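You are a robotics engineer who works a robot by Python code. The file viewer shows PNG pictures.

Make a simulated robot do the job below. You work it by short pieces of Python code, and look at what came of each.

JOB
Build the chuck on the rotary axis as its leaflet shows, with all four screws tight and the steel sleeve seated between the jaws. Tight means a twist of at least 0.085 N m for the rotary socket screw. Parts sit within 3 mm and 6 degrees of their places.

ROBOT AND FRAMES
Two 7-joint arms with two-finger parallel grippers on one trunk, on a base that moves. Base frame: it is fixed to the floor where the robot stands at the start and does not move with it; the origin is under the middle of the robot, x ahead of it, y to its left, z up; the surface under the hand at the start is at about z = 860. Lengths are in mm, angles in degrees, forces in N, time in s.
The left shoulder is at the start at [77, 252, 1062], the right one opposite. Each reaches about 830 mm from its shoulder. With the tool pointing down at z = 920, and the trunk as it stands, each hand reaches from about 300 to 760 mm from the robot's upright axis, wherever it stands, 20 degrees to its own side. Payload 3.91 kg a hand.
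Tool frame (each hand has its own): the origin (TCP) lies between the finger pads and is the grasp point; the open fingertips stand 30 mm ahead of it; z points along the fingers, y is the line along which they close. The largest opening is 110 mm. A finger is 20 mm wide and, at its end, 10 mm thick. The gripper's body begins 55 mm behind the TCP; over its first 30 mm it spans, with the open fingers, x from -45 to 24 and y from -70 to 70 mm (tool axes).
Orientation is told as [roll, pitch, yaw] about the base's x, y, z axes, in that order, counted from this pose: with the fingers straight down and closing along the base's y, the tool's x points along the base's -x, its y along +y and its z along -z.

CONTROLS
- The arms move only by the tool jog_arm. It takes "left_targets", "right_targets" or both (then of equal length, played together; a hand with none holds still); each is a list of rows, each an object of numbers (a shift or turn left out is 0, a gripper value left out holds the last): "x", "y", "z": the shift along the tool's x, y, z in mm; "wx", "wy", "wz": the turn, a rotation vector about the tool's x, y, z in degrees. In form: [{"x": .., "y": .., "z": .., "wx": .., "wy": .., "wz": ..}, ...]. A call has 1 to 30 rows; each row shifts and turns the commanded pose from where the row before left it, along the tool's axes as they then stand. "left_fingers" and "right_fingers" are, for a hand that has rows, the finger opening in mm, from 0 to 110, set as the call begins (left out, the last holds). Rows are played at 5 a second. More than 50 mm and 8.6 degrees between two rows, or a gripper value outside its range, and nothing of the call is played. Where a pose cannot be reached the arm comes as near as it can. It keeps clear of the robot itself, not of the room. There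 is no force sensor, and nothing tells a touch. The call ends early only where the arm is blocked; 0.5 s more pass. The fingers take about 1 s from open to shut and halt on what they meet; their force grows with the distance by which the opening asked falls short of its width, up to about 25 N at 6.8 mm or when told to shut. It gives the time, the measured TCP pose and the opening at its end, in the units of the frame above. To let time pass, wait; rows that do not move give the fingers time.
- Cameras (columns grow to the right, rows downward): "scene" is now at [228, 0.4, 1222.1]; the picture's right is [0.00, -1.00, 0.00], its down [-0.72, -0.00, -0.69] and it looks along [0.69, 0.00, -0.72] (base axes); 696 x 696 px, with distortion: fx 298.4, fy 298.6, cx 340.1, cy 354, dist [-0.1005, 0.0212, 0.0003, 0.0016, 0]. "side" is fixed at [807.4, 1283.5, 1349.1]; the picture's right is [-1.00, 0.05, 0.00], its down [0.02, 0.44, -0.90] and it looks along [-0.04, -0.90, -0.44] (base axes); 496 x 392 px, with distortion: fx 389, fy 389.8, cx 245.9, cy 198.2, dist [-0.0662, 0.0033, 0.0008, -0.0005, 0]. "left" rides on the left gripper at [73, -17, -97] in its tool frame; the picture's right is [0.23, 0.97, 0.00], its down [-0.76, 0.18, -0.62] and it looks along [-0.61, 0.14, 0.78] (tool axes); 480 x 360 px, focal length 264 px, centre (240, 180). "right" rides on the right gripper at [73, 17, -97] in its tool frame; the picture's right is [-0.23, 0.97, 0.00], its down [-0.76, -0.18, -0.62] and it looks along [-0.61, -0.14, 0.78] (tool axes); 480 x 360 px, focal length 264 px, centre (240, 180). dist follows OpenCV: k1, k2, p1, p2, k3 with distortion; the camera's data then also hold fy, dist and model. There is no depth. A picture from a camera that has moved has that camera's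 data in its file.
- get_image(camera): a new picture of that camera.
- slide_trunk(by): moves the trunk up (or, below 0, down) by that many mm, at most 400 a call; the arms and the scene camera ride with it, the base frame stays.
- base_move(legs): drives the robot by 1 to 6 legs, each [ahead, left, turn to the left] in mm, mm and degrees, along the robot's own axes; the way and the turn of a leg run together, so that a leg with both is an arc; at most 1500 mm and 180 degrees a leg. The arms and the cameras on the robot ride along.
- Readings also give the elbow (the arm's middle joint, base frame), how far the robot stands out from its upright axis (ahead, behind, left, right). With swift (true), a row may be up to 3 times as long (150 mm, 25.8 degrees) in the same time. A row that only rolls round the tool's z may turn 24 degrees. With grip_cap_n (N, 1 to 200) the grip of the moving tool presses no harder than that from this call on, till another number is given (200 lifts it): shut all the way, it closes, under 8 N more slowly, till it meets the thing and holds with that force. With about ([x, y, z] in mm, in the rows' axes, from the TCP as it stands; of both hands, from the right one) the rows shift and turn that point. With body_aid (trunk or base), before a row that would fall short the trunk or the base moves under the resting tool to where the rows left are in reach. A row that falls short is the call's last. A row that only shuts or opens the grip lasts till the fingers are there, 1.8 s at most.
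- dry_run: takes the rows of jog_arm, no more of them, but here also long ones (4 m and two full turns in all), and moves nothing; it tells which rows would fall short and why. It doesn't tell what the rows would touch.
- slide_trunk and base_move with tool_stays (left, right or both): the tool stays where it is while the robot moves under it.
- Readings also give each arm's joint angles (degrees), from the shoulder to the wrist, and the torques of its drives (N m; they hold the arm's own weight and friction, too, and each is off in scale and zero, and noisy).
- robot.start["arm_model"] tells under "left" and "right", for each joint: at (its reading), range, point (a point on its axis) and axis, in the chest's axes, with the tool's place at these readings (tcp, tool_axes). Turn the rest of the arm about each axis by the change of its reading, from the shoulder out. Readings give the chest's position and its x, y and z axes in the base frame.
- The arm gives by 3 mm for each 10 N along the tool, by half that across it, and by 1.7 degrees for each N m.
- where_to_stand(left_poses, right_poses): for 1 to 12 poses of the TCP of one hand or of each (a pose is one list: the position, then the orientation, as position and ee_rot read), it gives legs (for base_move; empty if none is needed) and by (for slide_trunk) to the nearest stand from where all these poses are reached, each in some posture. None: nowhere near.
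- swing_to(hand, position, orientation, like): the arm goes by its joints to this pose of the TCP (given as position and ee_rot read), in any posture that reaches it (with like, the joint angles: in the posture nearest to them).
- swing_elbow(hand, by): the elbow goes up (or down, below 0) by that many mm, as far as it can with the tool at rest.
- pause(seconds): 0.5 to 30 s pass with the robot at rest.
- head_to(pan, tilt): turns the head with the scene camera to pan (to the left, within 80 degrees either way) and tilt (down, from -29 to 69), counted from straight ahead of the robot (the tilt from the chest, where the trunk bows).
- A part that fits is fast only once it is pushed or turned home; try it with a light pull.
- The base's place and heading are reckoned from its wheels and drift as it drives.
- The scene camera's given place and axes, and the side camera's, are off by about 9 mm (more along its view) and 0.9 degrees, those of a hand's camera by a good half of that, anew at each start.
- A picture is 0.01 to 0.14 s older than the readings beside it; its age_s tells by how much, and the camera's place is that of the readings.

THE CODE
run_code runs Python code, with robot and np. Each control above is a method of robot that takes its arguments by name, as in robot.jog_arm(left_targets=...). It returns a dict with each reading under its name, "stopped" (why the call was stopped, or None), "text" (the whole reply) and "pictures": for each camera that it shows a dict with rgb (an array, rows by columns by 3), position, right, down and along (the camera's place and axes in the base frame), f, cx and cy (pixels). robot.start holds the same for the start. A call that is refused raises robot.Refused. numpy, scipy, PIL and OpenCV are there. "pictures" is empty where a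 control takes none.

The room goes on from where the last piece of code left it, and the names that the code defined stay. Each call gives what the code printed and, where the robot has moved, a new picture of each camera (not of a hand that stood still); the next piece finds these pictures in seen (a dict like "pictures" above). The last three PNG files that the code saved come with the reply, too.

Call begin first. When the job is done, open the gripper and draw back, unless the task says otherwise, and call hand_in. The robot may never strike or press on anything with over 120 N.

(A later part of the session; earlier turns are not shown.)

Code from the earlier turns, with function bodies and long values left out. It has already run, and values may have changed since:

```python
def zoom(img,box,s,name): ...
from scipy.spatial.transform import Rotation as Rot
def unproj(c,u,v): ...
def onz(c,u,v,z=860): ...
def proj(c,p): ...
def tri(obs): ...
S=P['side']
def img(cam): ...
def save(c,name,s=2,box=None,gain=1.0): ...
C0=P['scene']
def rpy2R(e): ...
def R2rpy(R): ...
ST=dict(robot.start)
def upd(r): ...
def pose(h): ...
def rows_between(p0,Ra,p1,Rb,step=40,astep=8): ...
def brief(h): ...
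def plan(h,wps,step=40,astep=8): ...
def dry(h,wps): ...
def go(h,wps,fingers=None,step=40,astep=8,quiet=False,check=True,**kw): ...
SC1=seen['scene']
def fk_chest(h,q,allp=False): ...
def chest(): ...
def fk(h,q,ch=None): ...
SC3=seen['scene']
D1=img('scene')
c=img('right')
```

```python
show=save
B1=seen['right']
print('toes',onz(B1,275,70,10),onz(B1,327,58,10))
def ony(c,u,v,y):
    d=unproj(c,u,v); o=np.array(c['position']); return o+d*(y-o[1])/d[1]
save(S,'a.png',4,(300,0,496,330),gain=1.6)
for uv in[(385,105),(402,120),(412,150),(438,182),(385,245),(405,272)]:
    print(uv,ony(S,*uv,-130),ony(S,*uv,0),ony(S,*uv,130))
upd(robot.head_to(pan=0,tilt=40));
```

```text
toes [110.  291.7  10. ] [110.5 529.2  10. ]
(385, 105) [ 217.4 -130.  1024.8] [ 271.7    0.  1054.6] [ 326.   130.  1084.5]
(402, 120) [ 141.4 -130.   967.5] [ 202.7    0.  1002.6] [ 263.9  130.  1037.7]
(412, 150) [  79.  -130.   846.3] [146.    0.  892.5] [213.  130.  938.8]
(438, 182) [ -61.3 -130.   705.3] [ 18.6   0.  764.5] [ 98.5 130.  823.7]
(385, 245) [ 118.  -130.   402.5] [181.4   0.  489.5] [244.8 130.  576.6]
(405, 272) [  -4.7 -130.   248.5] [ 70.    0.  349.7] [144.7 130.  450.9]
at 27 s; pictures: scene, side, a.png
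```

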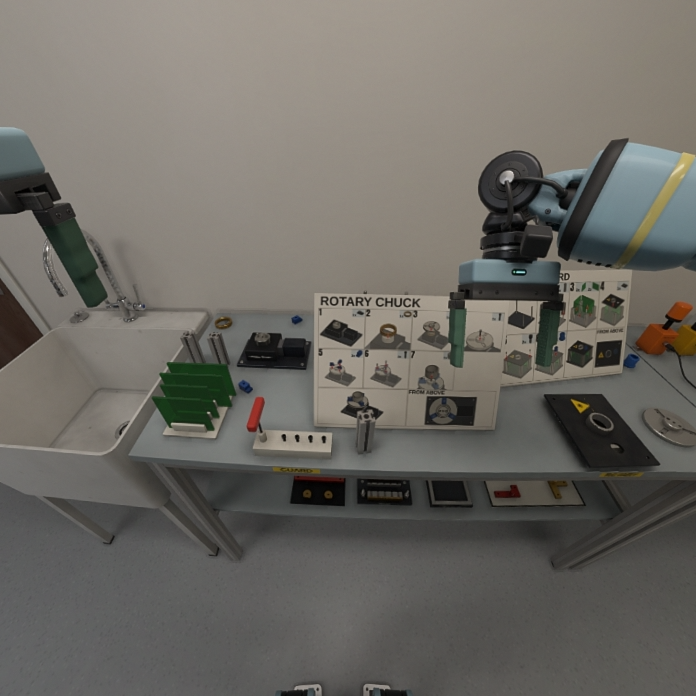

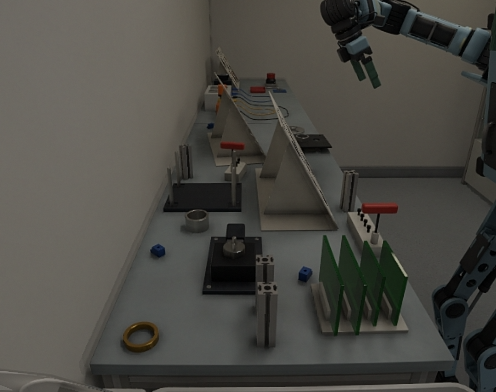

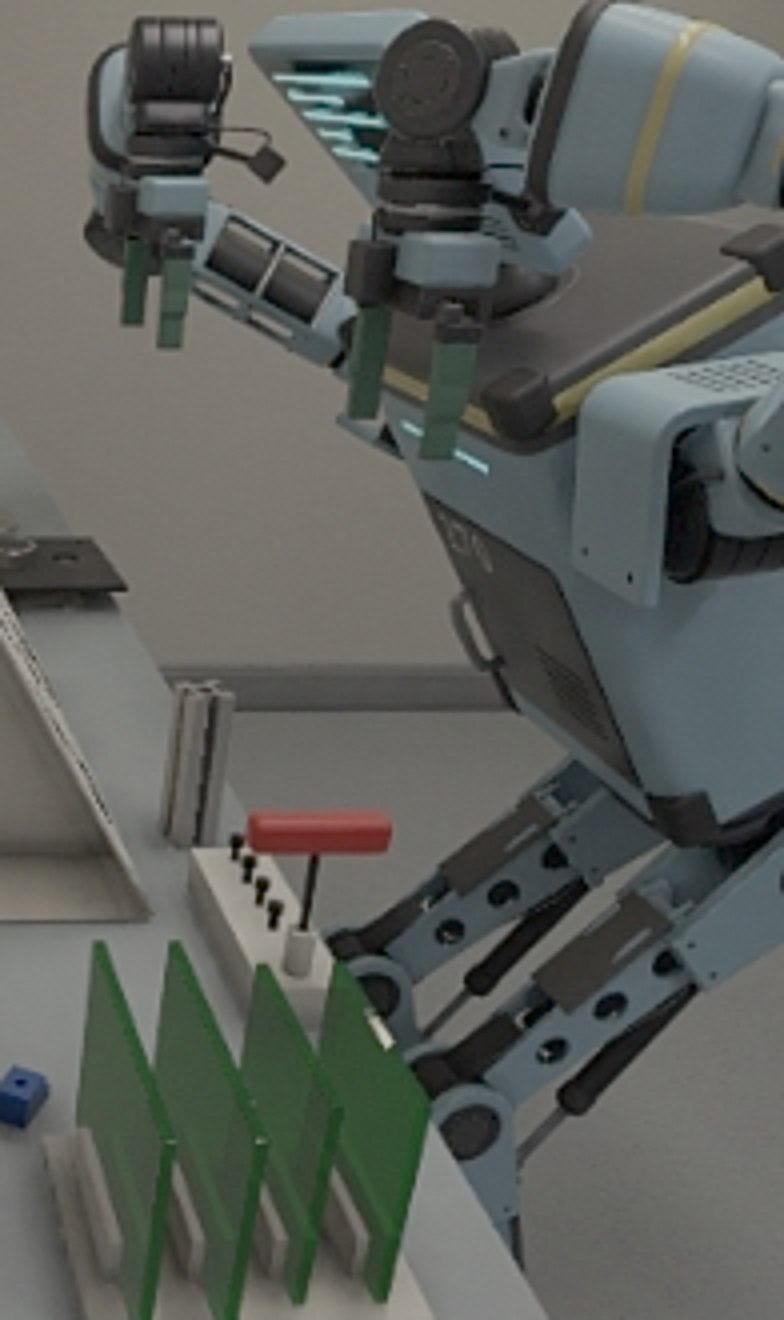

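```python
go('right',[([480,200,1260],[0,0,0])])
r=upd(robot.base_move(legs=[[180,0,0]])); print(r['stopped'],ST['robot x, y, heading']); brief('right')
go('right',[([760,200,1260],[0,0,0])])
c=img('right'); V1=c; show(c,'a.png',3,gain=1.3)
```

```text
right t 28.1 [ 481.5  197.9 1260.9] [-0.2  0.   0. ] grip 109.9 q [ 132.4   34.3 -104.6   84.7  -64.1   97.  -131.4] elbow [ 258.1  -14.6 1403.5] stopped None
None [178.1, 404.7, -0.1]
right t 30.2 [ 659.1  195.6 1261.7] [-0.2 -0.1 -0.2] grip 109.9 q [ 132.4   34.3 -104.6   84.7  -64.1   97.1 -131.4] elbow [ 438.5  -13.2 1405.1] stopped None
right t 31.6 [ 760.2  201.  1260.1] [-0.2  0.  -0.2] grip 109.9 q [ 124.7   17.8 -104.3   48.8  -68.2  101.  -149.9] elbow [ 486.2   76.1 1380.1] stopped None
at 32 s; pictures: scene, right, left, side, a.png
```

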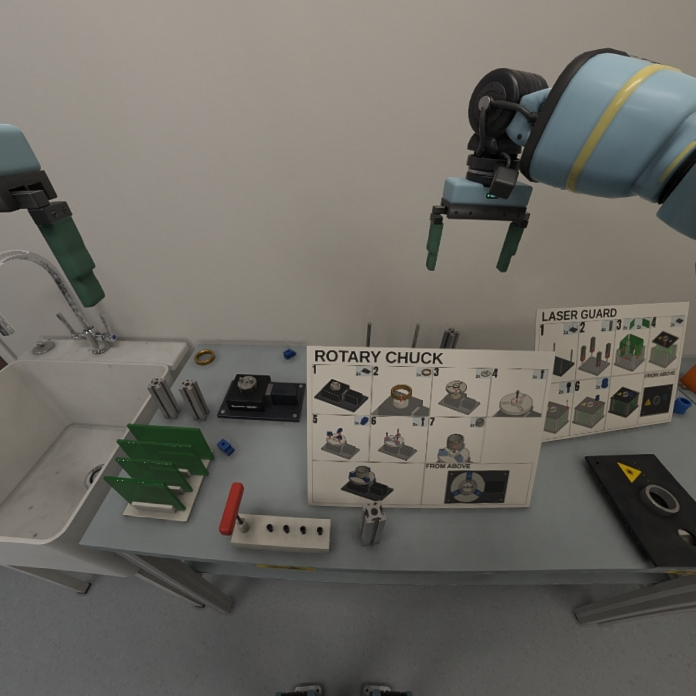

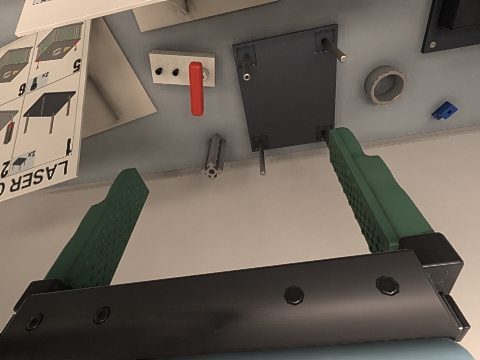

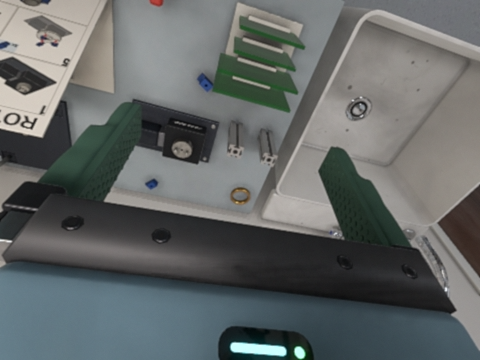

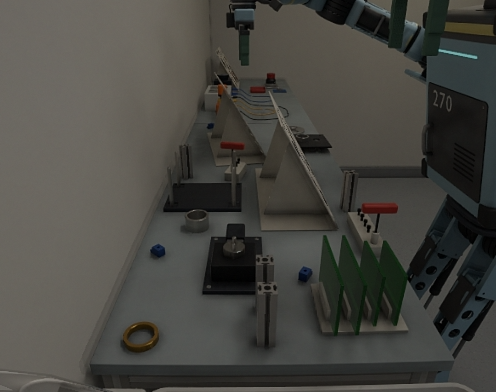

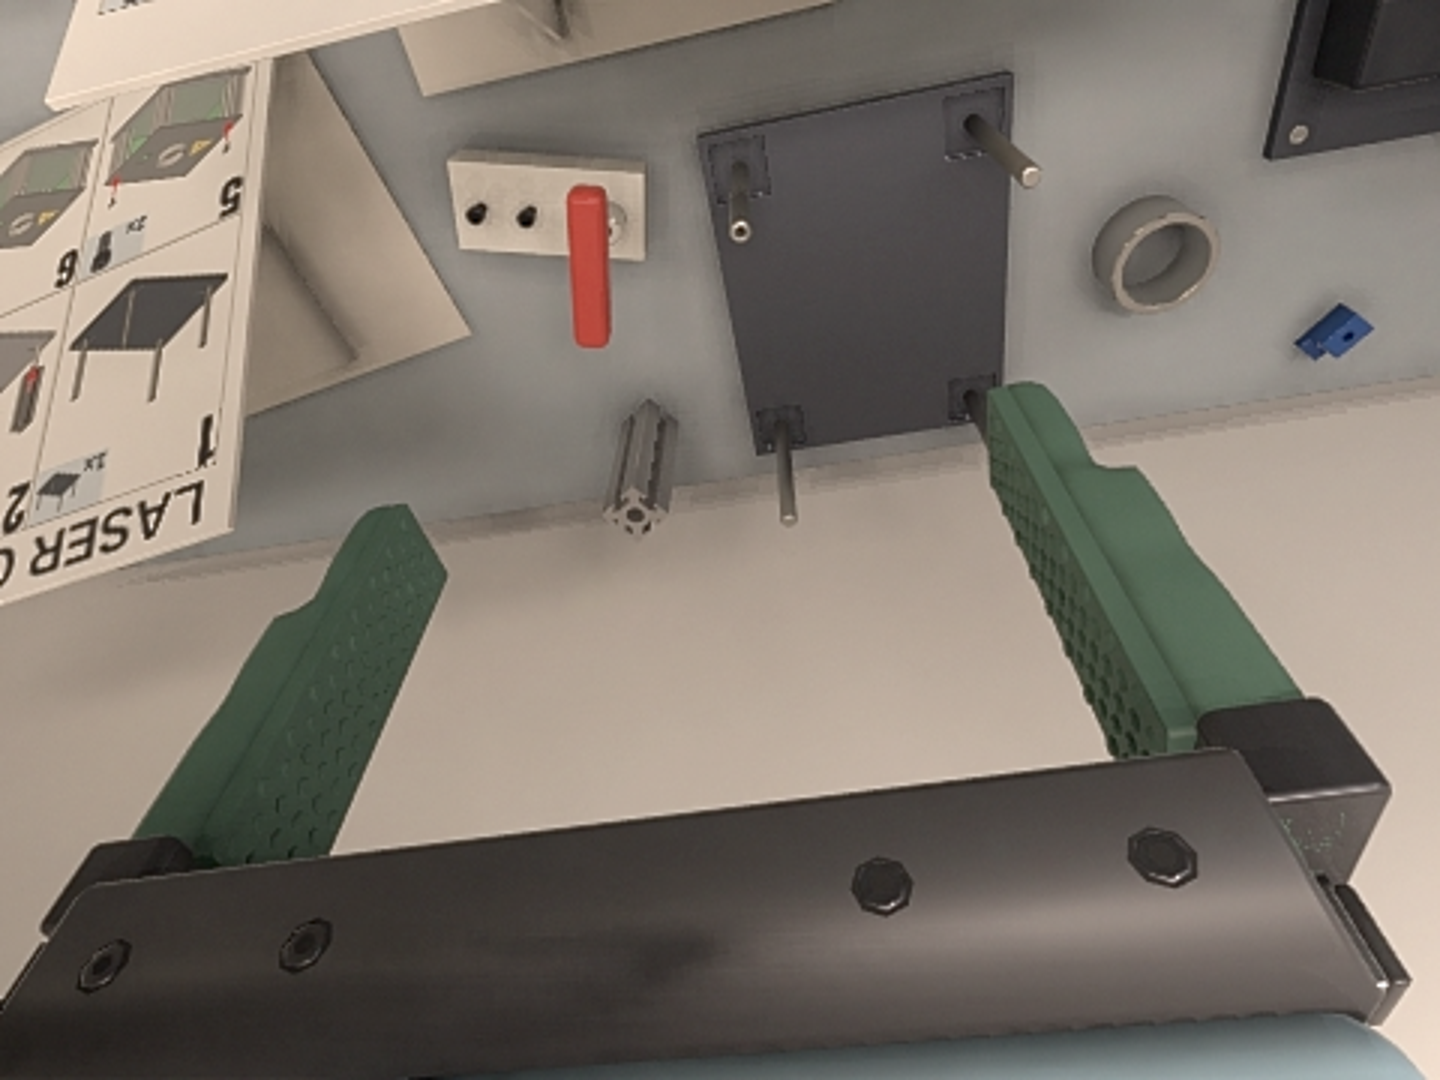

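```python
SC4=seen['scene']; LV1=seen['left']
r=upd(robot.base_move(legs=[[0,-660,0]])); print(r['stopped'],ST['robot x, y, heading']); brief('right')
c=img('right'); V2=c; show(c,'a.png',3,gain=1.3)
```

```text
None [179.5, -261.1, -0.5]
right t 37.6 [ 760.2 -469.7 1259.4] [-0.1 -0.1 -0.6] grip 109.9 q [ 124.7   17.9 -104.3   48.9  -68.2  101.  -149.8] elbow [ 485.2 -592.3 1380.2] stopped None
at 38 s; pictures: scene, right, left, side, a.png
```

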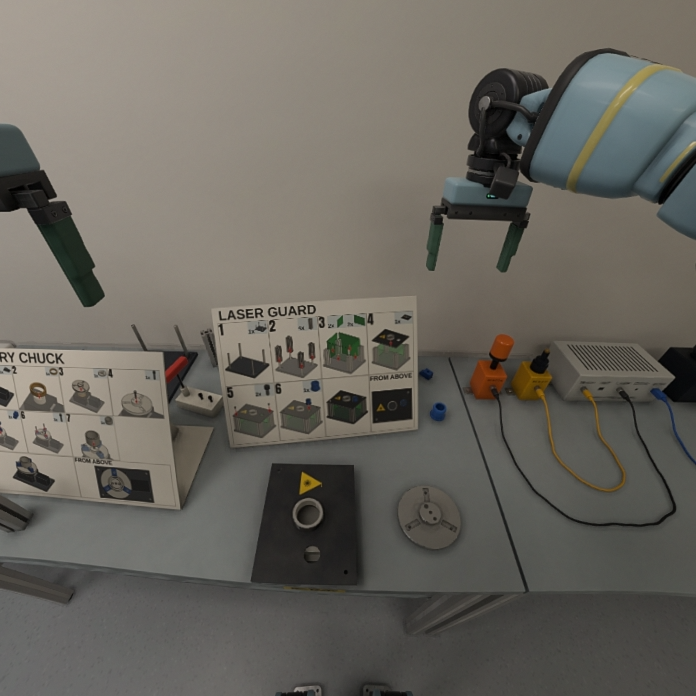

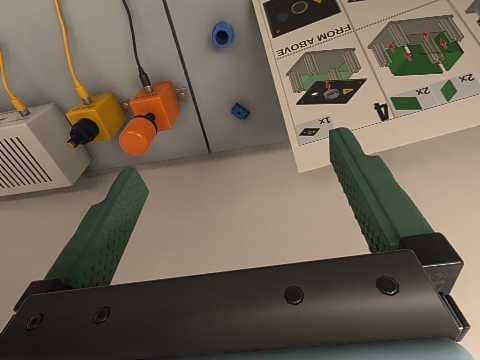

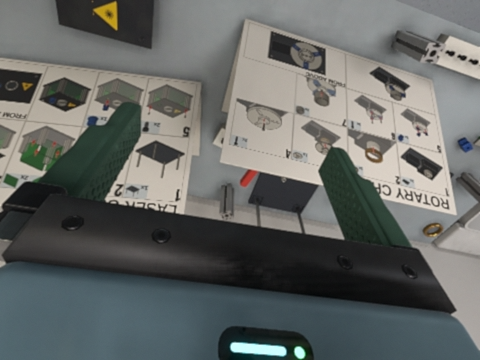

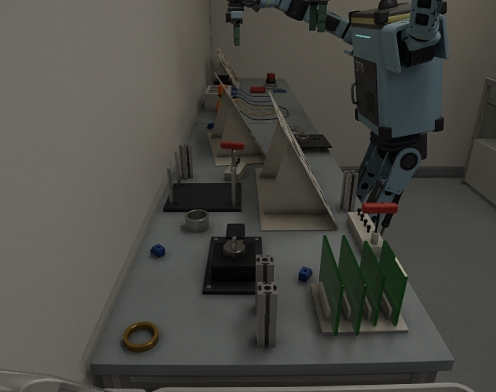

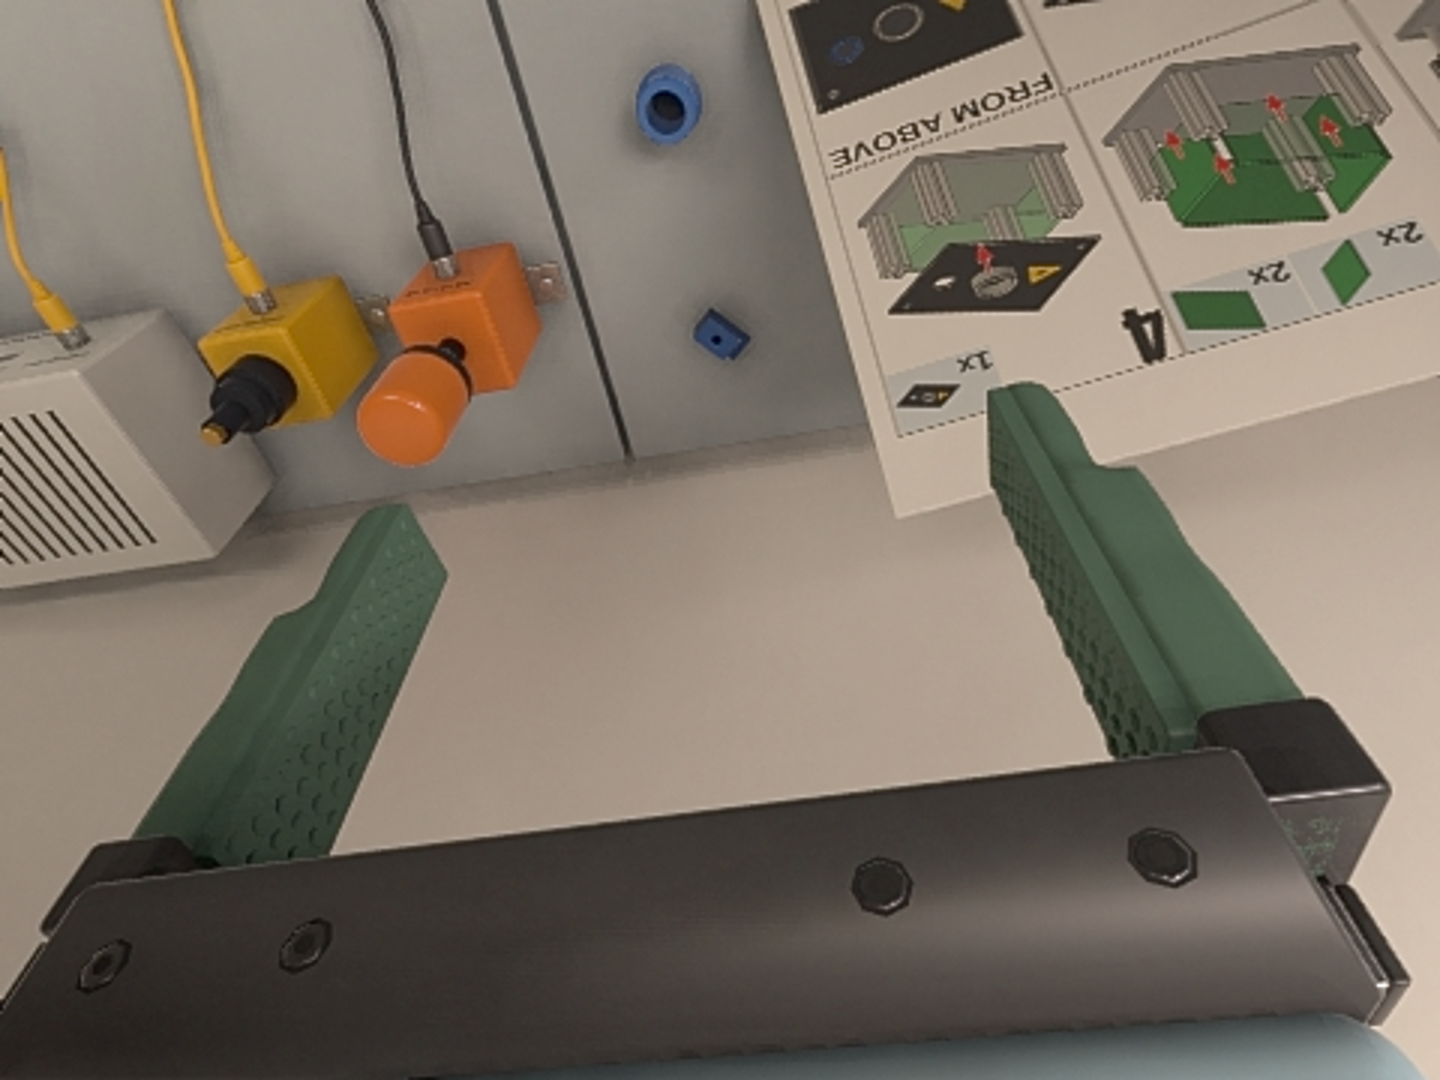

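```python
SC5=seen['scene']
print('jawC',tri([(SC5,425,372),(V2,239,113)]),onz(V2,239,113,880))
print('bush',tri([(SC5,439,406),(V2,220.5,36)]))
print('leafTR',tri([(SC5,416.5,296),(V2,299,172.5)]))
print('orange top',tri([(SC5,505,338),(V2,135.5,141)]))
print('plate',onz(SC5,430,511,880),onz(SC5,398,517,870),onz(SC5,461,517,870))
def camR(c): return np.array([c['right'],c['down'],c['along']]).T
def cam_in_tool(h,c):
    p,R=pose(h); return R.T@(c['position']-p),R.T@camR(c)
np.set_printoptions(precision=3,suppress=True)
for i in range(3):
    upd(robot.pause(seconds=0.5)); c=img('right'); print(ST['right_position'],ST['right_ee_rot'],c['position'],c['along'],cam_in_tool('right',c)[0])
print(cam_in_tool('right',c)[1].T)
np.set_printoptions(precision=1,suppress=True)
```

```text
jawC (array([ 905.3, -509.3,  857.1]), [array([-0.6, -0.2]), array([-0.9, -0.2])]) [ 896.1 -505.1  880. ]
bush (array([ 759.6, -505. ,  882.6]), [array([-1.1, -0.3]), array([-1.7, -0.4])])
leafTR (array([ 871.8, -433.4, 1119.8]), [array([-1.6, -1.3]), array([-3.6, -2. ])])
orange top (array([ 836.8, -648.5, 1027.4]), [array([-2.8,  0.1]), array([-4.5,  0.1])])
plate [ 513.8 -430.2  880. ] [ 508.8 -372.1  870. ] [ 504.4 -488.1  870. ]
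[761.4, -468.6, 1258.9] [-0.2, -0.1, -0.6] [ 686.7 -450.3 1356.4] [ 0.605 -0.152 -0.782] [ 74.717  17.176 -97.691]
[761.4, -468.4, 1258.9] [-0.2, -0.1, -0.6] [ 686.7 -450.1 1356.5] [ 0.605 -0.152 -0.782] [ 74.717  17.176 -97.791]
[761.4, -468.3, 1258.9] [-0.2, -0.1, -0.6] [ 686.7 -450.  1356.5] [ 0.605 -0.152 -0.782] [ 74.717  17.176 -97.791]
[[-0.228  0.974  0.001]
 [-0.763 -0.178 -0.622]
 [-0.605 -0.143  0.783]]
at 39 s; pictures: scene, side
```

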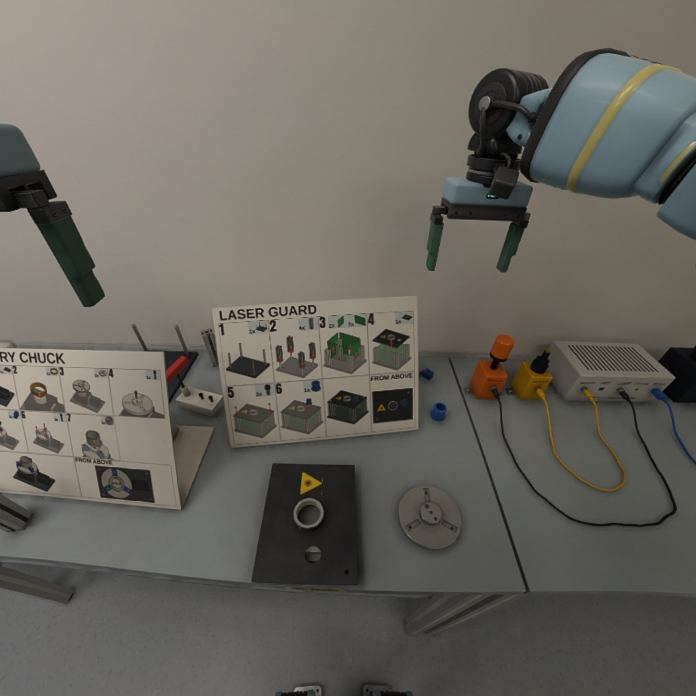

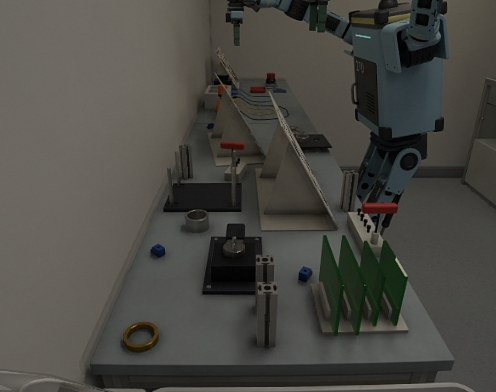

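```python
go('right',[([640,-480,1260],[0,0,0])])
r=upd(robot.base_move(legs=[[-130,60,0]])); print(r['stopped'],ST['robot x, y, heading'])
r=upd(robot.slide_trunk(by=-140)); print(r['text'])
```

```text
right t 40.5 [ 639.1 -480.8 1261.3] [0.1 0.  0. ] grip 109.9 q [ 133.3   38.  -102.7   90.7  -64.3   97.8 -128.9] elbow [ 428.2 -698.8 1396.6] stopped None
None [45.3, -201.6, -0.8]
time_s: 44.7
left_position: [406.8, 88.0, 1193.4]
left_ee_rot: [-0.2, 0.3, -0.6]
left_grip_width: 109.8
left_joint angles: [17.0, 127.8, 48.2, 112.8, -43.2, 99.5, -132.4]
left_joint torques: [8.8, 7.22, 5.18, -4.51, -0.04, -0.05, 0.05]
left_elbow: [195.2, 299.2, 1310.7]
right_position: [508.3, -419.5, 1121.6]
right_ee_rot: [0.1, -0.3, -0.1]
right_grip_width: 109.9
right_joint angles: [133.6, 42.1, -70.5, 102.9, -72.3, 114.8, -114.0]
right_joint torques: [15.76, -0.41, 7.68, -1.68, 0.09, 0.0, 0.06]
right_elbow: [367.4, -657.6, 1170.9]
trunk travel left (down, up): [-361.0, 153.0]
robot x, y, heading: [45.1, -201.6, -0.8]
stands out: [511.0, 303.0, 581.0, 529.0]
chest position: [101.1, -201.1, 1110.2]
chest axes: [[0.8677, -0.0098, -0.497], [0.0114, 0.9999, 0.0001], [0.4969, -0.0057, 0.8678]]
head pan, tilt: [0.0, 40.0]
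at 45 s; pictures: scene, right, left, side
```

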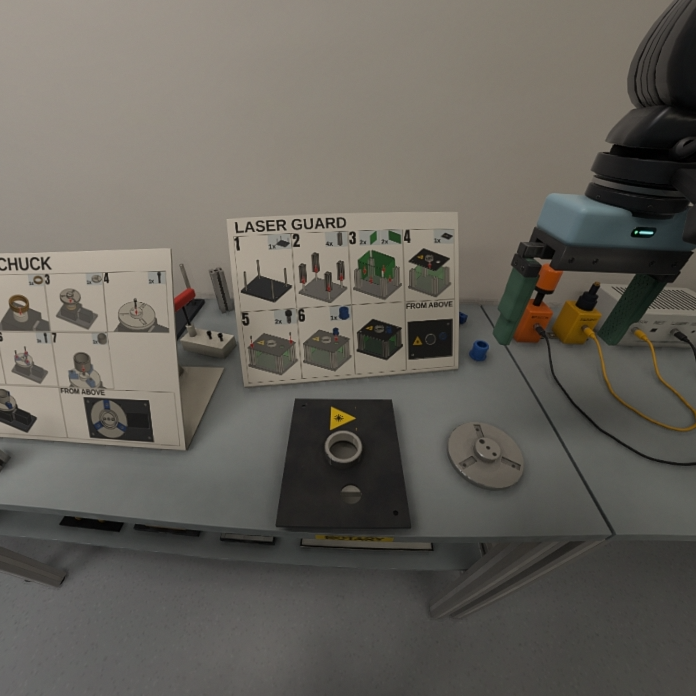

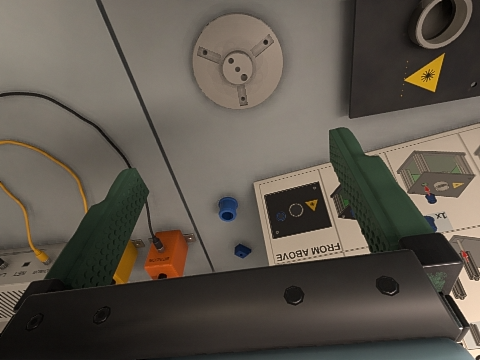

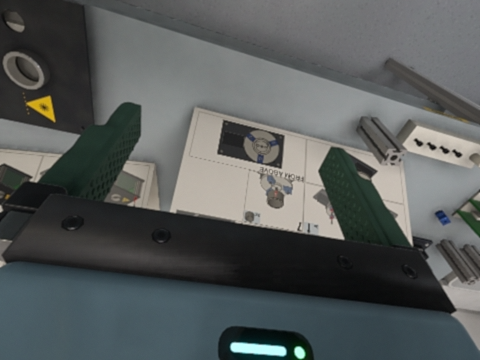

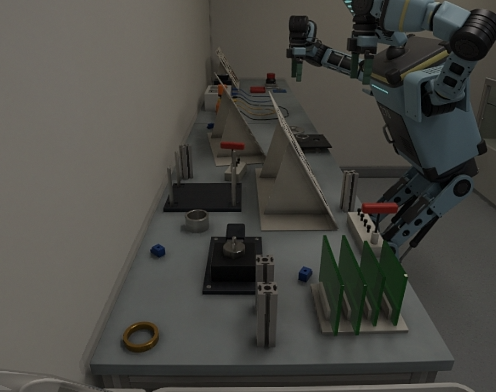

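```python
def snap(h,wait=0.6):
    upd(robot.pause(seconds=wait)); c=img(h); c=dict(c); c['tp'],c['tR']=pose(h); c['q']=list(ST[h+'_joint angles']); c['hand']=h; c['grip']=ST[h+'_grip_width']
    return c
CAL=[]
pc=np.array([512,-430,0.])
poses=[((0,0,1000),(0,0,0)),((0,0,950),(0,0,0)),((0,0,950),(0,0,40)),((30,20,960),(0,0,-40)),((0,0,950),(0,0,-90)),((0,0,990),(0,0,-135)),((0,0,950),(0,0,-180)),((0,0,970),(0,0,-110)),((-20,-20,970),(0,0,-60)),
 ((-30,0,960),(0,-25,0)),((-10,40,970),(-15,-15,0)),((-10,-50,970),(20,-10,0)),((-20,0,965),(0,10,0)),((-50,30,1020),(0,-10,20))]
for p,e in poses:
    try:
        go('right',[(pc+np.array(p),list(e))],quiet=True)
    except RuntimeError: continue
    c=snap('right');CAL.append(c)
    print(len(CAL)-1,c['tp'],R2rpy(c['tR']),c['tR'].T@(c['position']-c['tp']),np.array(c['q']))
def sheet(cs,name,cols=4,s=1,box=None):
    ims=[c['rgb'] if isinstance(c,dict) else c for c in cs]
    if box: ims=[a[box[1]:box[3],box[0]:box[2]] for a in ims]
    H,W=ims[0].shape[:2];rows=(len(ims)+cols-1)//cols
    out=np.zeros((rows*H,cols*W,3),np.uint8)
    for i,a in enumerate(ims): out[i//cols*H:(i//cols+1)*H,i%cols*W:(i%cols+1)*W]=a
    save(out,name,s)
sheet(CAL,'a.png',4,0.8)
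```

```text
0 [ 510.  -431.5  999.2] [-0.   0.2 -0.1] [ 72.4  18.5 -97.1] [ 130.8   49.2  -87.   112.3  -78.9   97.7 -116.5]
1 [ 512.3 -428.9  950.8] [-0.   0.2 -0.1] [ 72.7  17.1 -95.6] [ 126.1   49.5  -90.2  113.5  -84.3   92.6 -116.4]
2 [ 512.6 -429.9  948.4] [ 0.1  0.2 40.1] [ 74.1  17.2 -97.3] [ 124.9   49.7  -89.2  113.8  -85.1   93.  -156.3]
3 [ 542.5 -411.8  960.7] [  0.3   0.  -40. ] [ 74.4  17.9 -98.1] [126.9  44.2 -90.5 106.5 -83.8  92.5 -78.2]
4 [ 510.6 -428.2  951.5] [  0.1   0.1 -90.1] [ 74.2  17.8 -96.5] [128.2  49.6 -92.7 114.2 -83.7  91.  -26. ]
5 [ 513.1 -428.4  987.5] [   0.3   -0.2 -135. ] [ 73.6  16.6 -98.3] [135.   48.9 -93.9 112.5 -78.3  93.4  17.9]
6 [ 511.1 -430.2  950.2] [  -0.1   -0.2 -179.8] [ 73.2  18.5 -98.1] [131.2  49.8 -97.1 113.9 -82.3  88.6  62.7]
7 [ 512.1 -431.6  970.5] [   0.    -0.2 -110.2] [ 74.7  17.8 -97.2] [133.4  49.4 -94.4 113.1 -80.   92.   -7. ]
8 [ 492.2 -449.7  971.4] [  0.2   0.3 -59.8] [ 73.5  17.3 -97.1] [131.7  54.5 -91.6 117.9 -80.4  93.4 -57.3]
9 [ 480.9 -429.9  959.2] [ -0.1 -24.9   0.2] [ 72.9  17.9 -96.4] [ 128.9   58.5  -92.9  137.5 -107.7   84.9 -100.7]
10 [ 504.2 -390.6  969. ] [-15.2 -15.1  -0.2] [ 73.8  17.7 -99.8] [134.7  38.4 -96.5 122.3 -95.7  99.4 -96.3]
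11 [ 501.4 -479.3  970.8] [20.2 -9.8  0.1] [ 73.3  17.1 -97. ] [ 124.8   70.4  -85.9  120.6  -78.4   74.9 -132.2]
12 [ 492.3 -430.3  964.3] [-0.3  9.6 -0.1] [ 73.8  16.8 -97.2] [ 129.7   48.6  -92.3  111.2  -73.8   97.  -117.3]
13 [ 461.9 -399.8 1019.7] [  0.1 -10.1  19.8] [ 72.5  18.  -96.8] [ 134.3   52.1  -85.3  127.9  -81.2   91.4 -123.9]
at 76 s; pictures: scene, right, side, a.png
```

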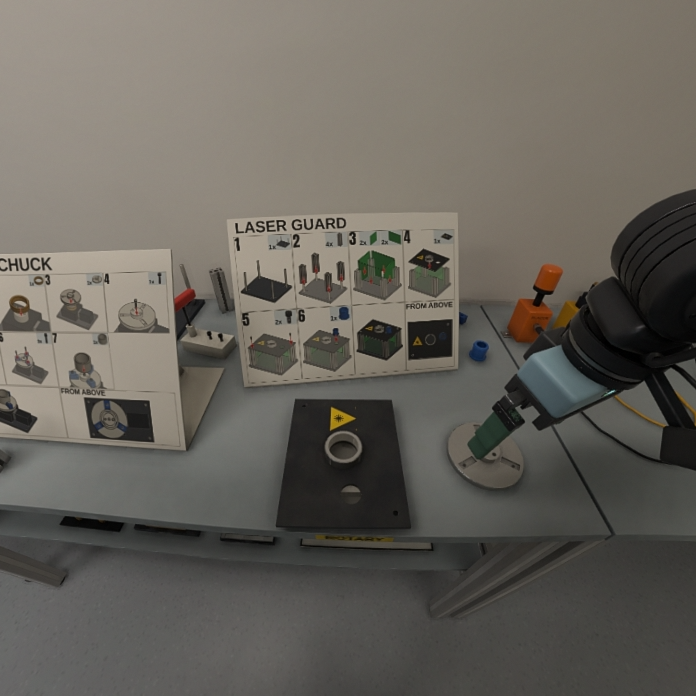

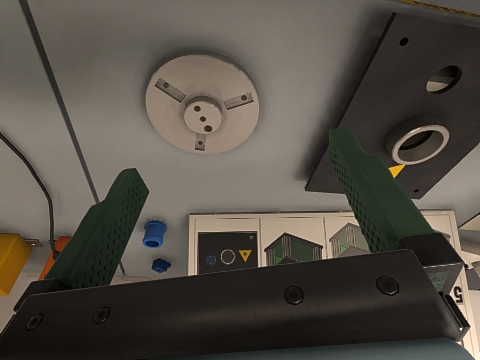

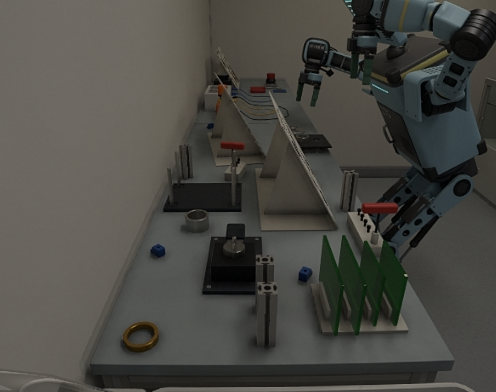

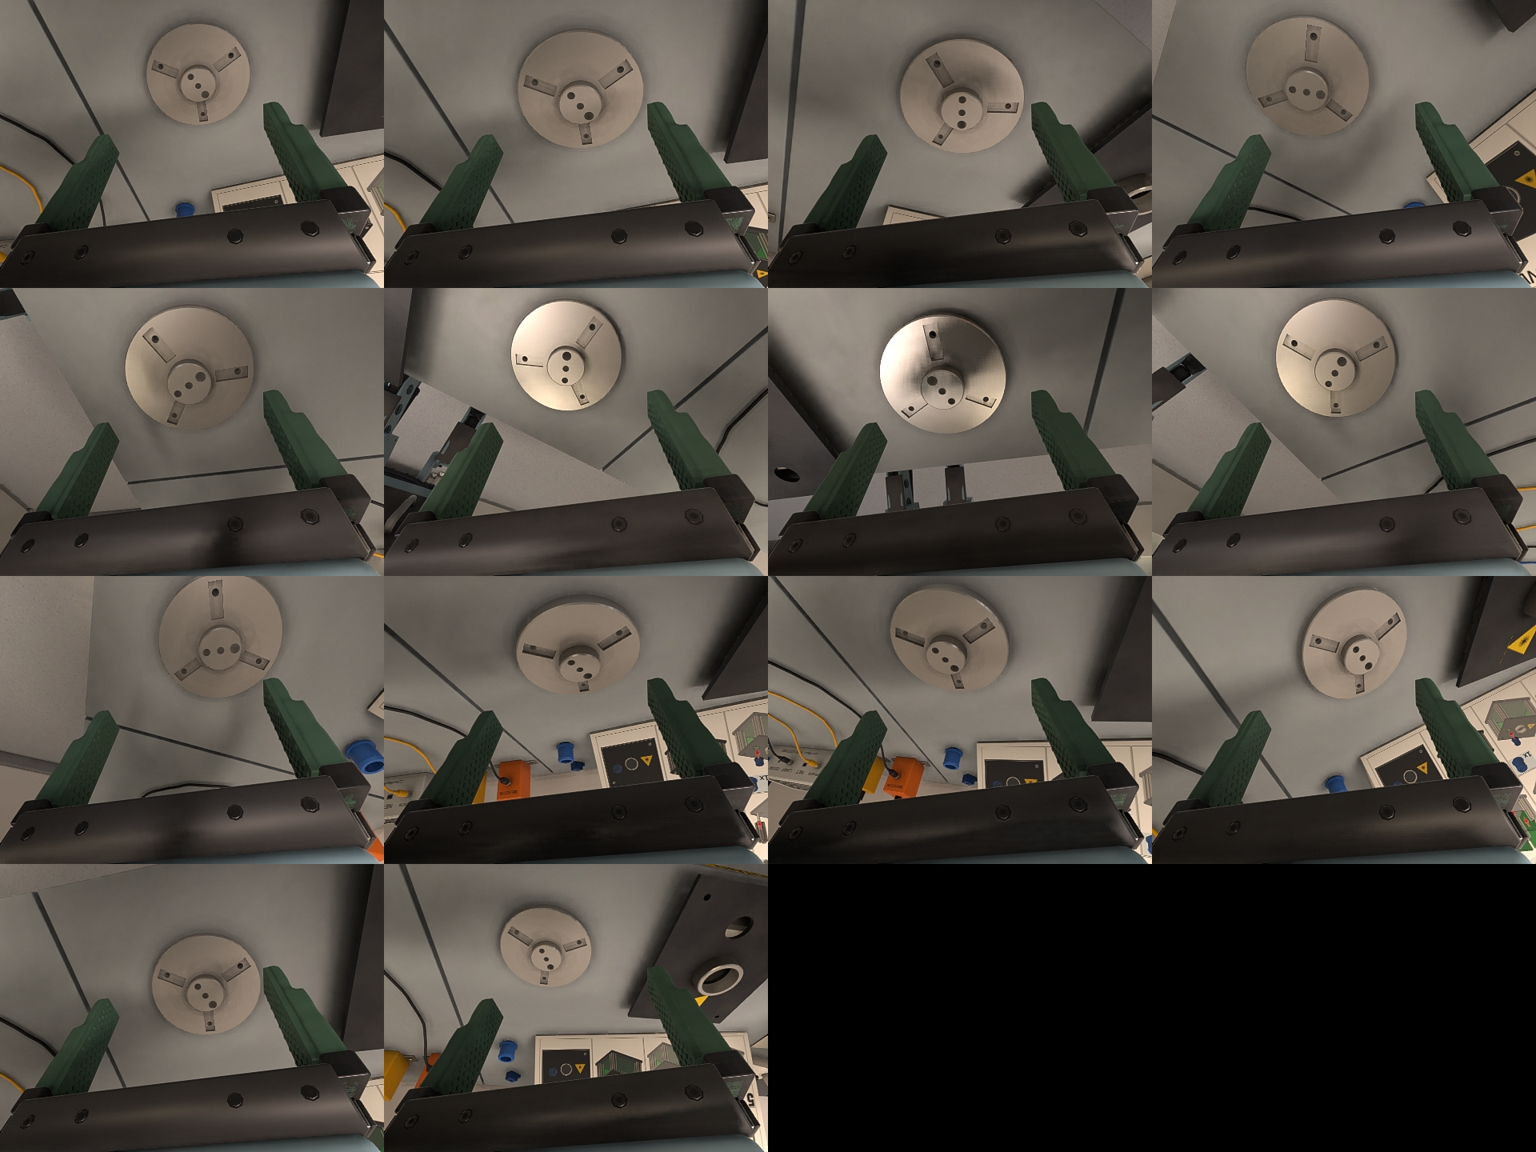

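```python
from scipy import ndimage as ndi
from scipy.optimize import least_squares
def gray(c): return c['rgb'].astype(float).mean(2)
def darkblobs(c,box=None):
    g=gray(c); bg=ndi.grey_closing(g,size=(19,19)); ratio=g/np.maximum(bg,1)
    lab,n=ndi.label(ratio<0.55); out=[]
    for i,sl in enumerate(ndi.find_objects(lab)):
        m=lab==i+1;a=m.sum()
        if a<12 or a>200: continue
        h=sl[0].stop-sl[0].start;w=sl[1].stop-sl[1].start
        if a/(h*w)<0.55 or max(h,w)>2*min(h,w): continue
        md=ndi.binary_dilation(m,iterations=2)
        ring=ndi.binary_dilation(md,iterations=1)&~md
        lo=np.percentile(g[m],60);hi=np.median(g[ring])
        wgt=np.clip((hi*0.92-g)/(hi*0.92-lo),0,1)*md
        ys,xs=np.indices(g.shape);s=wgt.sum()
        out.append(((xs*wgt).sum()/s,(ys*wgt).sum()/s,s))
    return np.array(out)
B=[darkblobs(c) for c in CAL]
print(B[1])
save(CAL[1],'a.png',7,(155,25,335,200))
# initial 3D
init={'small':((571-384)/.8,96/.8,880),'mid':((580-384)/.8,106/.8,880),'big':((588-384)/.8,116/.8,880),'s1':((535-384)/.8,82/.8,868),'s2':((621-384)/.8,69/.8,868),'s3':((586-384)/.8,136/.8,868)}
v3={'small':((1292-1152)/.8,89/.8),'mid':((1307-1152)/.8,92/.8),'big':((1321-1152)/.8,94/.8)}
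for k in v3: print(k,tri([(CAL[1],*init[k][:2]),(CAL[3],*v3[k])]))
```

```text
[[295.1  86.4  56.1]
 [188.2 102.5  50.4]
 [233.4 119.2  68.1]
 [244.9 132.4  58. ]
 [255.7 144.5  94.2]
 [252.3 169.7  27. ]
 [405.7 243.5 192.3]
 [ 83.1 285.3  12.3]
 [100.9 314.4  37.9]
 [ 32.4 322.7  79.6]]
small (array([ 506.6, -431.2,  900.7]), [array([ 0.3, -0.6]), array([0.1, 0.6])])
mid (array([ 517.5, -426.8,  898.9]), [array([ 0.1, -0.1]), array([0. , 0.1])])
big (array([ 527.9, -422.3,  897.9]), [array([ 0.4, -0.6]), array([0.1, 0.7])])
at 76 s; pictures: a.png
```

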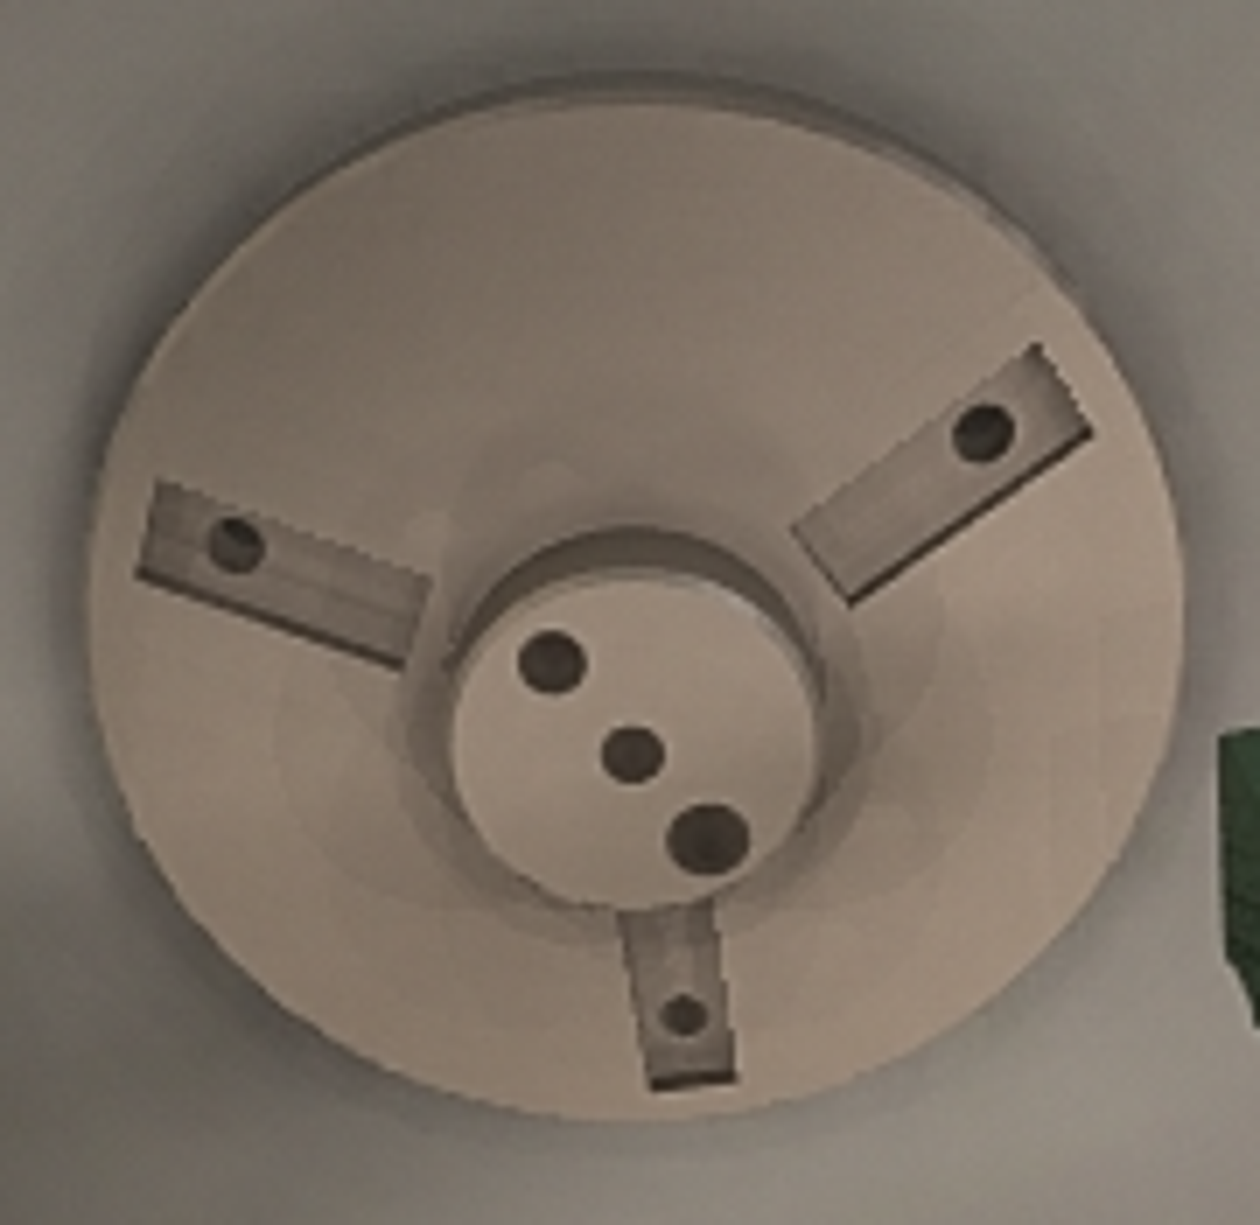

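```python
names=['small','mid','big','s1','s2','s3']
uv1=[(233.4,119.2),(244.9,132.4),(255.7,144.5),(188.2,102.5),(295.1,86.4),(252.3,169.7)]
X0=np.array([onz(CAL[1],*uv,z) for uv,z in zip(uv1,[895]*3+[880]*3)])
def corr(c,d):
    R=camR(c); c2=dict(c); c2['position']=c['position']+R@d[:3]
    R2=R@Rot.from_rotvec(np.radians(d[3:6])).as_matrix()
    c2['right'],c2['down'],c2['along']=R2.T
    if len(d)>6: c2['f']=c['f']+d[6]
    return c2
d=np.zeros(6);X=X0.copy()
for it,thr in enumerate([8,6,4,3]):
    obs=[]
    for i,c in enumerate(CAL):
        cc=corr(c,d);pr=np.array([proj(cc,x) for x in X])
        # best common shift
        best=None
        for b in B[i]:
            s=b[:2]-pr[1]
            if np.linalg.norm(s)>25: continue
            D=np.linalg.norm(B[i][None,:,:2]-(pr+s)[:,None],axis=2).min(1);sc=np.minimum(D,thr).sum()
            if best is None or sc<best[0]: best=(sc,s)
        D=np.linalg.norm(B[i][None,:,:2]-(pr+best[1])[:,None],axis=2)
        for j in range(6):
            if D[j].min()<thr: obs.append((i,j,B[i][D[j].argmin(),:2]))
    def res(p):
        cs=[corr(c,p[:6]) for c in CAL];XX=p[6:].reshape(-1,3)
        return np.concatenate([proj(cs[i],XX[j])-uv for i,j,uv in obs])
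    s=least_squares(res,np.r_[d,X.ravel()],loss='soft_l1',f_scale=0.5);d=s.x[:6];X=s.x[6:].reshape(-1,3)
    print(len(obs),np.sqrt(np.mean(s.fun**2)),d.round(2).tolist())
np.set_printoptions(precision=2,suppress=True)
print(X)
r=s.fun.reshape(-1,2)
for i in range(len(CAL)): 
    m=[k for k,o in enumerate(obs) if o[0]==i];print(i,len(m),r[m].mean(0),r[m].std(0))
```

```text
80 0.6703737829673169 [10.0, -10.42, -8.72, -0.05, -1.32, -0.38]
81 0.6826595943655813 [9.9, -10.35, -8.7, -0.02, -1.31, -0.37]
81 0.6826594554406062 [9.9, -10.35, -8.7, -0.02, -1.31, -0.37]
81 0.6826594554406062 [9.9, -10.35, -8.7, -0.02, -1.31, -0.37]
[[ 504.02 -426.2   882.02]
 [ 515.4  -420.83  881.96]
 [ 526.87 -415.33  881.68]
 [ 490.56 -456.47  868.13]
 [ 496.82 -381.64  867.55]
 [ 558.46 -424.37  867.5 ]]
0 6 [-0.32  0.04] [0.13 0.07]
1 6 [-0.4   1.01] [0.21 0.09]
2 6 [0.66 1.03] [0.14 0.27]
3 5 [ 0.89 -0.44] [0.11 0.08]
4 6 [-0.01  0.01] [0.1 0.2]
5 6 [1.05 1.03] [0.09 0.21]
6 6 [-1.39 -0.93] [0.24 0.3 ]
7 6 [0.03 0.62] [0.06 0.2 ]
8 5 [-0.11 -0.11] [0.05 0.13]
9 5 [-0.5   0.26] [0.22 0.18]
10 6 [ 0.09 -0.86] [0.29 0.2 ]
11 6 [ 0.18 -0.77] [0.07 0.01]
12 6 [ 0.35 -0.85] [0.17 0.13]
13 6 [-0.57  0.14] [0.18 0.08]
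at 76 s; pictures: none, as the robot has not moved
```

```python
# nominal mount, precise
def meanmount(cs):
    t=np.mean([c['tR'].T@(c['position']-c['tp']) for c in cs],0)
    R=Rot.from_matrix([c['tR'].T@camR(c) for c in cs]).mean().as_matrix();return t,R
tn,Rn=meanmount(CAL);print(tn,Rn.T)
for c in CAL: print(np.degrees(Rot.from_matrix(c['tR'].T@camR(c)@Rn.T).as_rotvec()),end=' ')
print()
def toolfromcam(c): 
    R=camR(c)@Rn.T; return c['position']-R@tn,R
def mk(p,R,t,Rm,f=264.3):
    Rc=R@Rm; return dict(position=p+R@t,right=Rc[:,0],down=Rc[:,1],along=Rc[:,2],f=f,cx=240.,cy=180.)
def fit(getpose,label):
    PS=[getpose(c) for c in CAL]
    def res(p):
        t=tn+p[:3];Rm=Rn@Rot.from_rotvec(np.radians(p[3:6])).as_matrix();XX=p[6:].reshape(-1,3)
        cs=[mk(a,b,t,Rm) for a,b in PS]
        return np.concatenate([proj(cs[i],XX[j])-uv for i,j,uv in obs])
    s=least_squares(res,np.r_[np.zeros(6),X.ravel()]);print(label,np.sqrt(np.mean(s.fun**2)).round(3),s.x[:6],s.x[9:12]);return s
fit(toolfromcam,'cam');fit(lambda c:(c['tp'],c['tR']),'read')
fit(lambda c:(c['tp'],toolfromcam(c)[1]),'readpos camrot')
fit(lambda c:(toolfromcam(c)[0],c['tR']),'campos readrot')
fit(lambda c:fk('right',c['q'])[:2],'fk')
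fit(lambda c:((toolfromcam(c)[0]+c['tp'])/2,Rot.from_matrix([c['tR'],toolfromcam(c)[1]]).mean().as_matrix()),'avg')
for c,(p,e) in zip(CAL,poses): print(toolfromcam(c)[0]-pc-p,c['tp']-pc-p,fk('right',c['q'])[0]-pc-p)
```

```text
[ 73.51  17.58 -97.33] [[-0.23  0.97  0.  ]
 [-0.76 -0.18 -0.62]
 [-0.61 -0.14  0.78]]
[-0.05  0.11  0.01] [-0.02  0.08  0.03] [ 0.04 -0.13  0.21] [-0.03  0.05  0.01] [ 0.03 -0.03 -0.03] [ 0.07 -0.02 -0.05] [-0.02 -0.03 -0.05] [-0.01  0.02 -0.06] [-0.02  0.07 -0.11] [0.06 0.   0.06] [-0.   -0.02  0.04] [-0.04 -0.09  0.05] [ 0.01 -0.01 -0.08] [-0.02  0.02 -0.05] 
cam 0.675 [10.59 12.06 -0.69  0.09 -1.19 -0.29] [ 515.33 -420.9   882.23]
read 0.668 [11.84 11.85  2.44 -0.49 -1.2   0.04] [ 515.34 -421.12  881.41]
readpos camrot 0.647 [11.99 11.9   2.53 -0.54 -1.19  0.02] [ 515.32 -421.09  881.49]
campos readrot 0.674 [10.44 12.01 -0.75  0.14 -1.19 -0.27] [ 515.35 -420.93  882.16]
fk 1.515 [10.36  8.52 -5.87  0.73  0.09 -2.36] [ 515.48 -421.33  888.08]
avg 0.556 [11.17 11.97  0.91 -0.2  -1.2  -0.12] [ 515.33 -421.01  881.85]
[-1.04 -0.54 -1.14] [-2.  -1.5 -0.8] [-1.79 -0.64  4.65]
[ 1.    0.6  -0.99] [0.3 1.1 0.8] [1.57 0.97 3.38]
[ 0.71 -0.76 -1.45] [ 0.6  0.1 -1.6] [0.92 0.16 0.53]
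[-0.   -0.95  1.4 ] [ 0.5 -1.8  0.7] [ 0.15 -0.28  0.71]
[-1.16  2.43  0.77] [-1.4  1.8  1.5] [-0.45  2.11  3.53]
[ 0.44  2.34 -1.52] [ 1.1  1.6 -2.5] [0.48 0.48 5.19]
[-1.27 -1.2   0.99] [-0.9 -0.2  0.2] [-0.35 -1.4  -0.12]
[ 0.8  -0.55  0.29] [ 0.1 -1.6  0.5] [ 1.23 -0.83 10.8 ]
[0.03 0.3  1.03] [0.2 0.3 1.4] [ 0.62  0.46 10.66]
[-0.22  0.26 -1.4 ] [-1.1  0.1 -0.8] [-0.5   0.25  0.7 ]
[1.31 0.15 1.26] [ 2.2 -0.6 -1. ] [ 1.5  -0.17  7.96]
[-0.19  0.33  0.55] [-0.6  0.7  0.8] [-0.59  0.7   8.32]
[ 0.07 -1.01 -0.72] [ 0.3 -0.3 -0.7] [-0.87 -0.41  5.69]
[ 0.71  1.01 -0.71] [-0.1  0.2 -0.3] [-0.14 -0.11 -0.51]
at 76 s; pictures: none, as the robot has not moved
```

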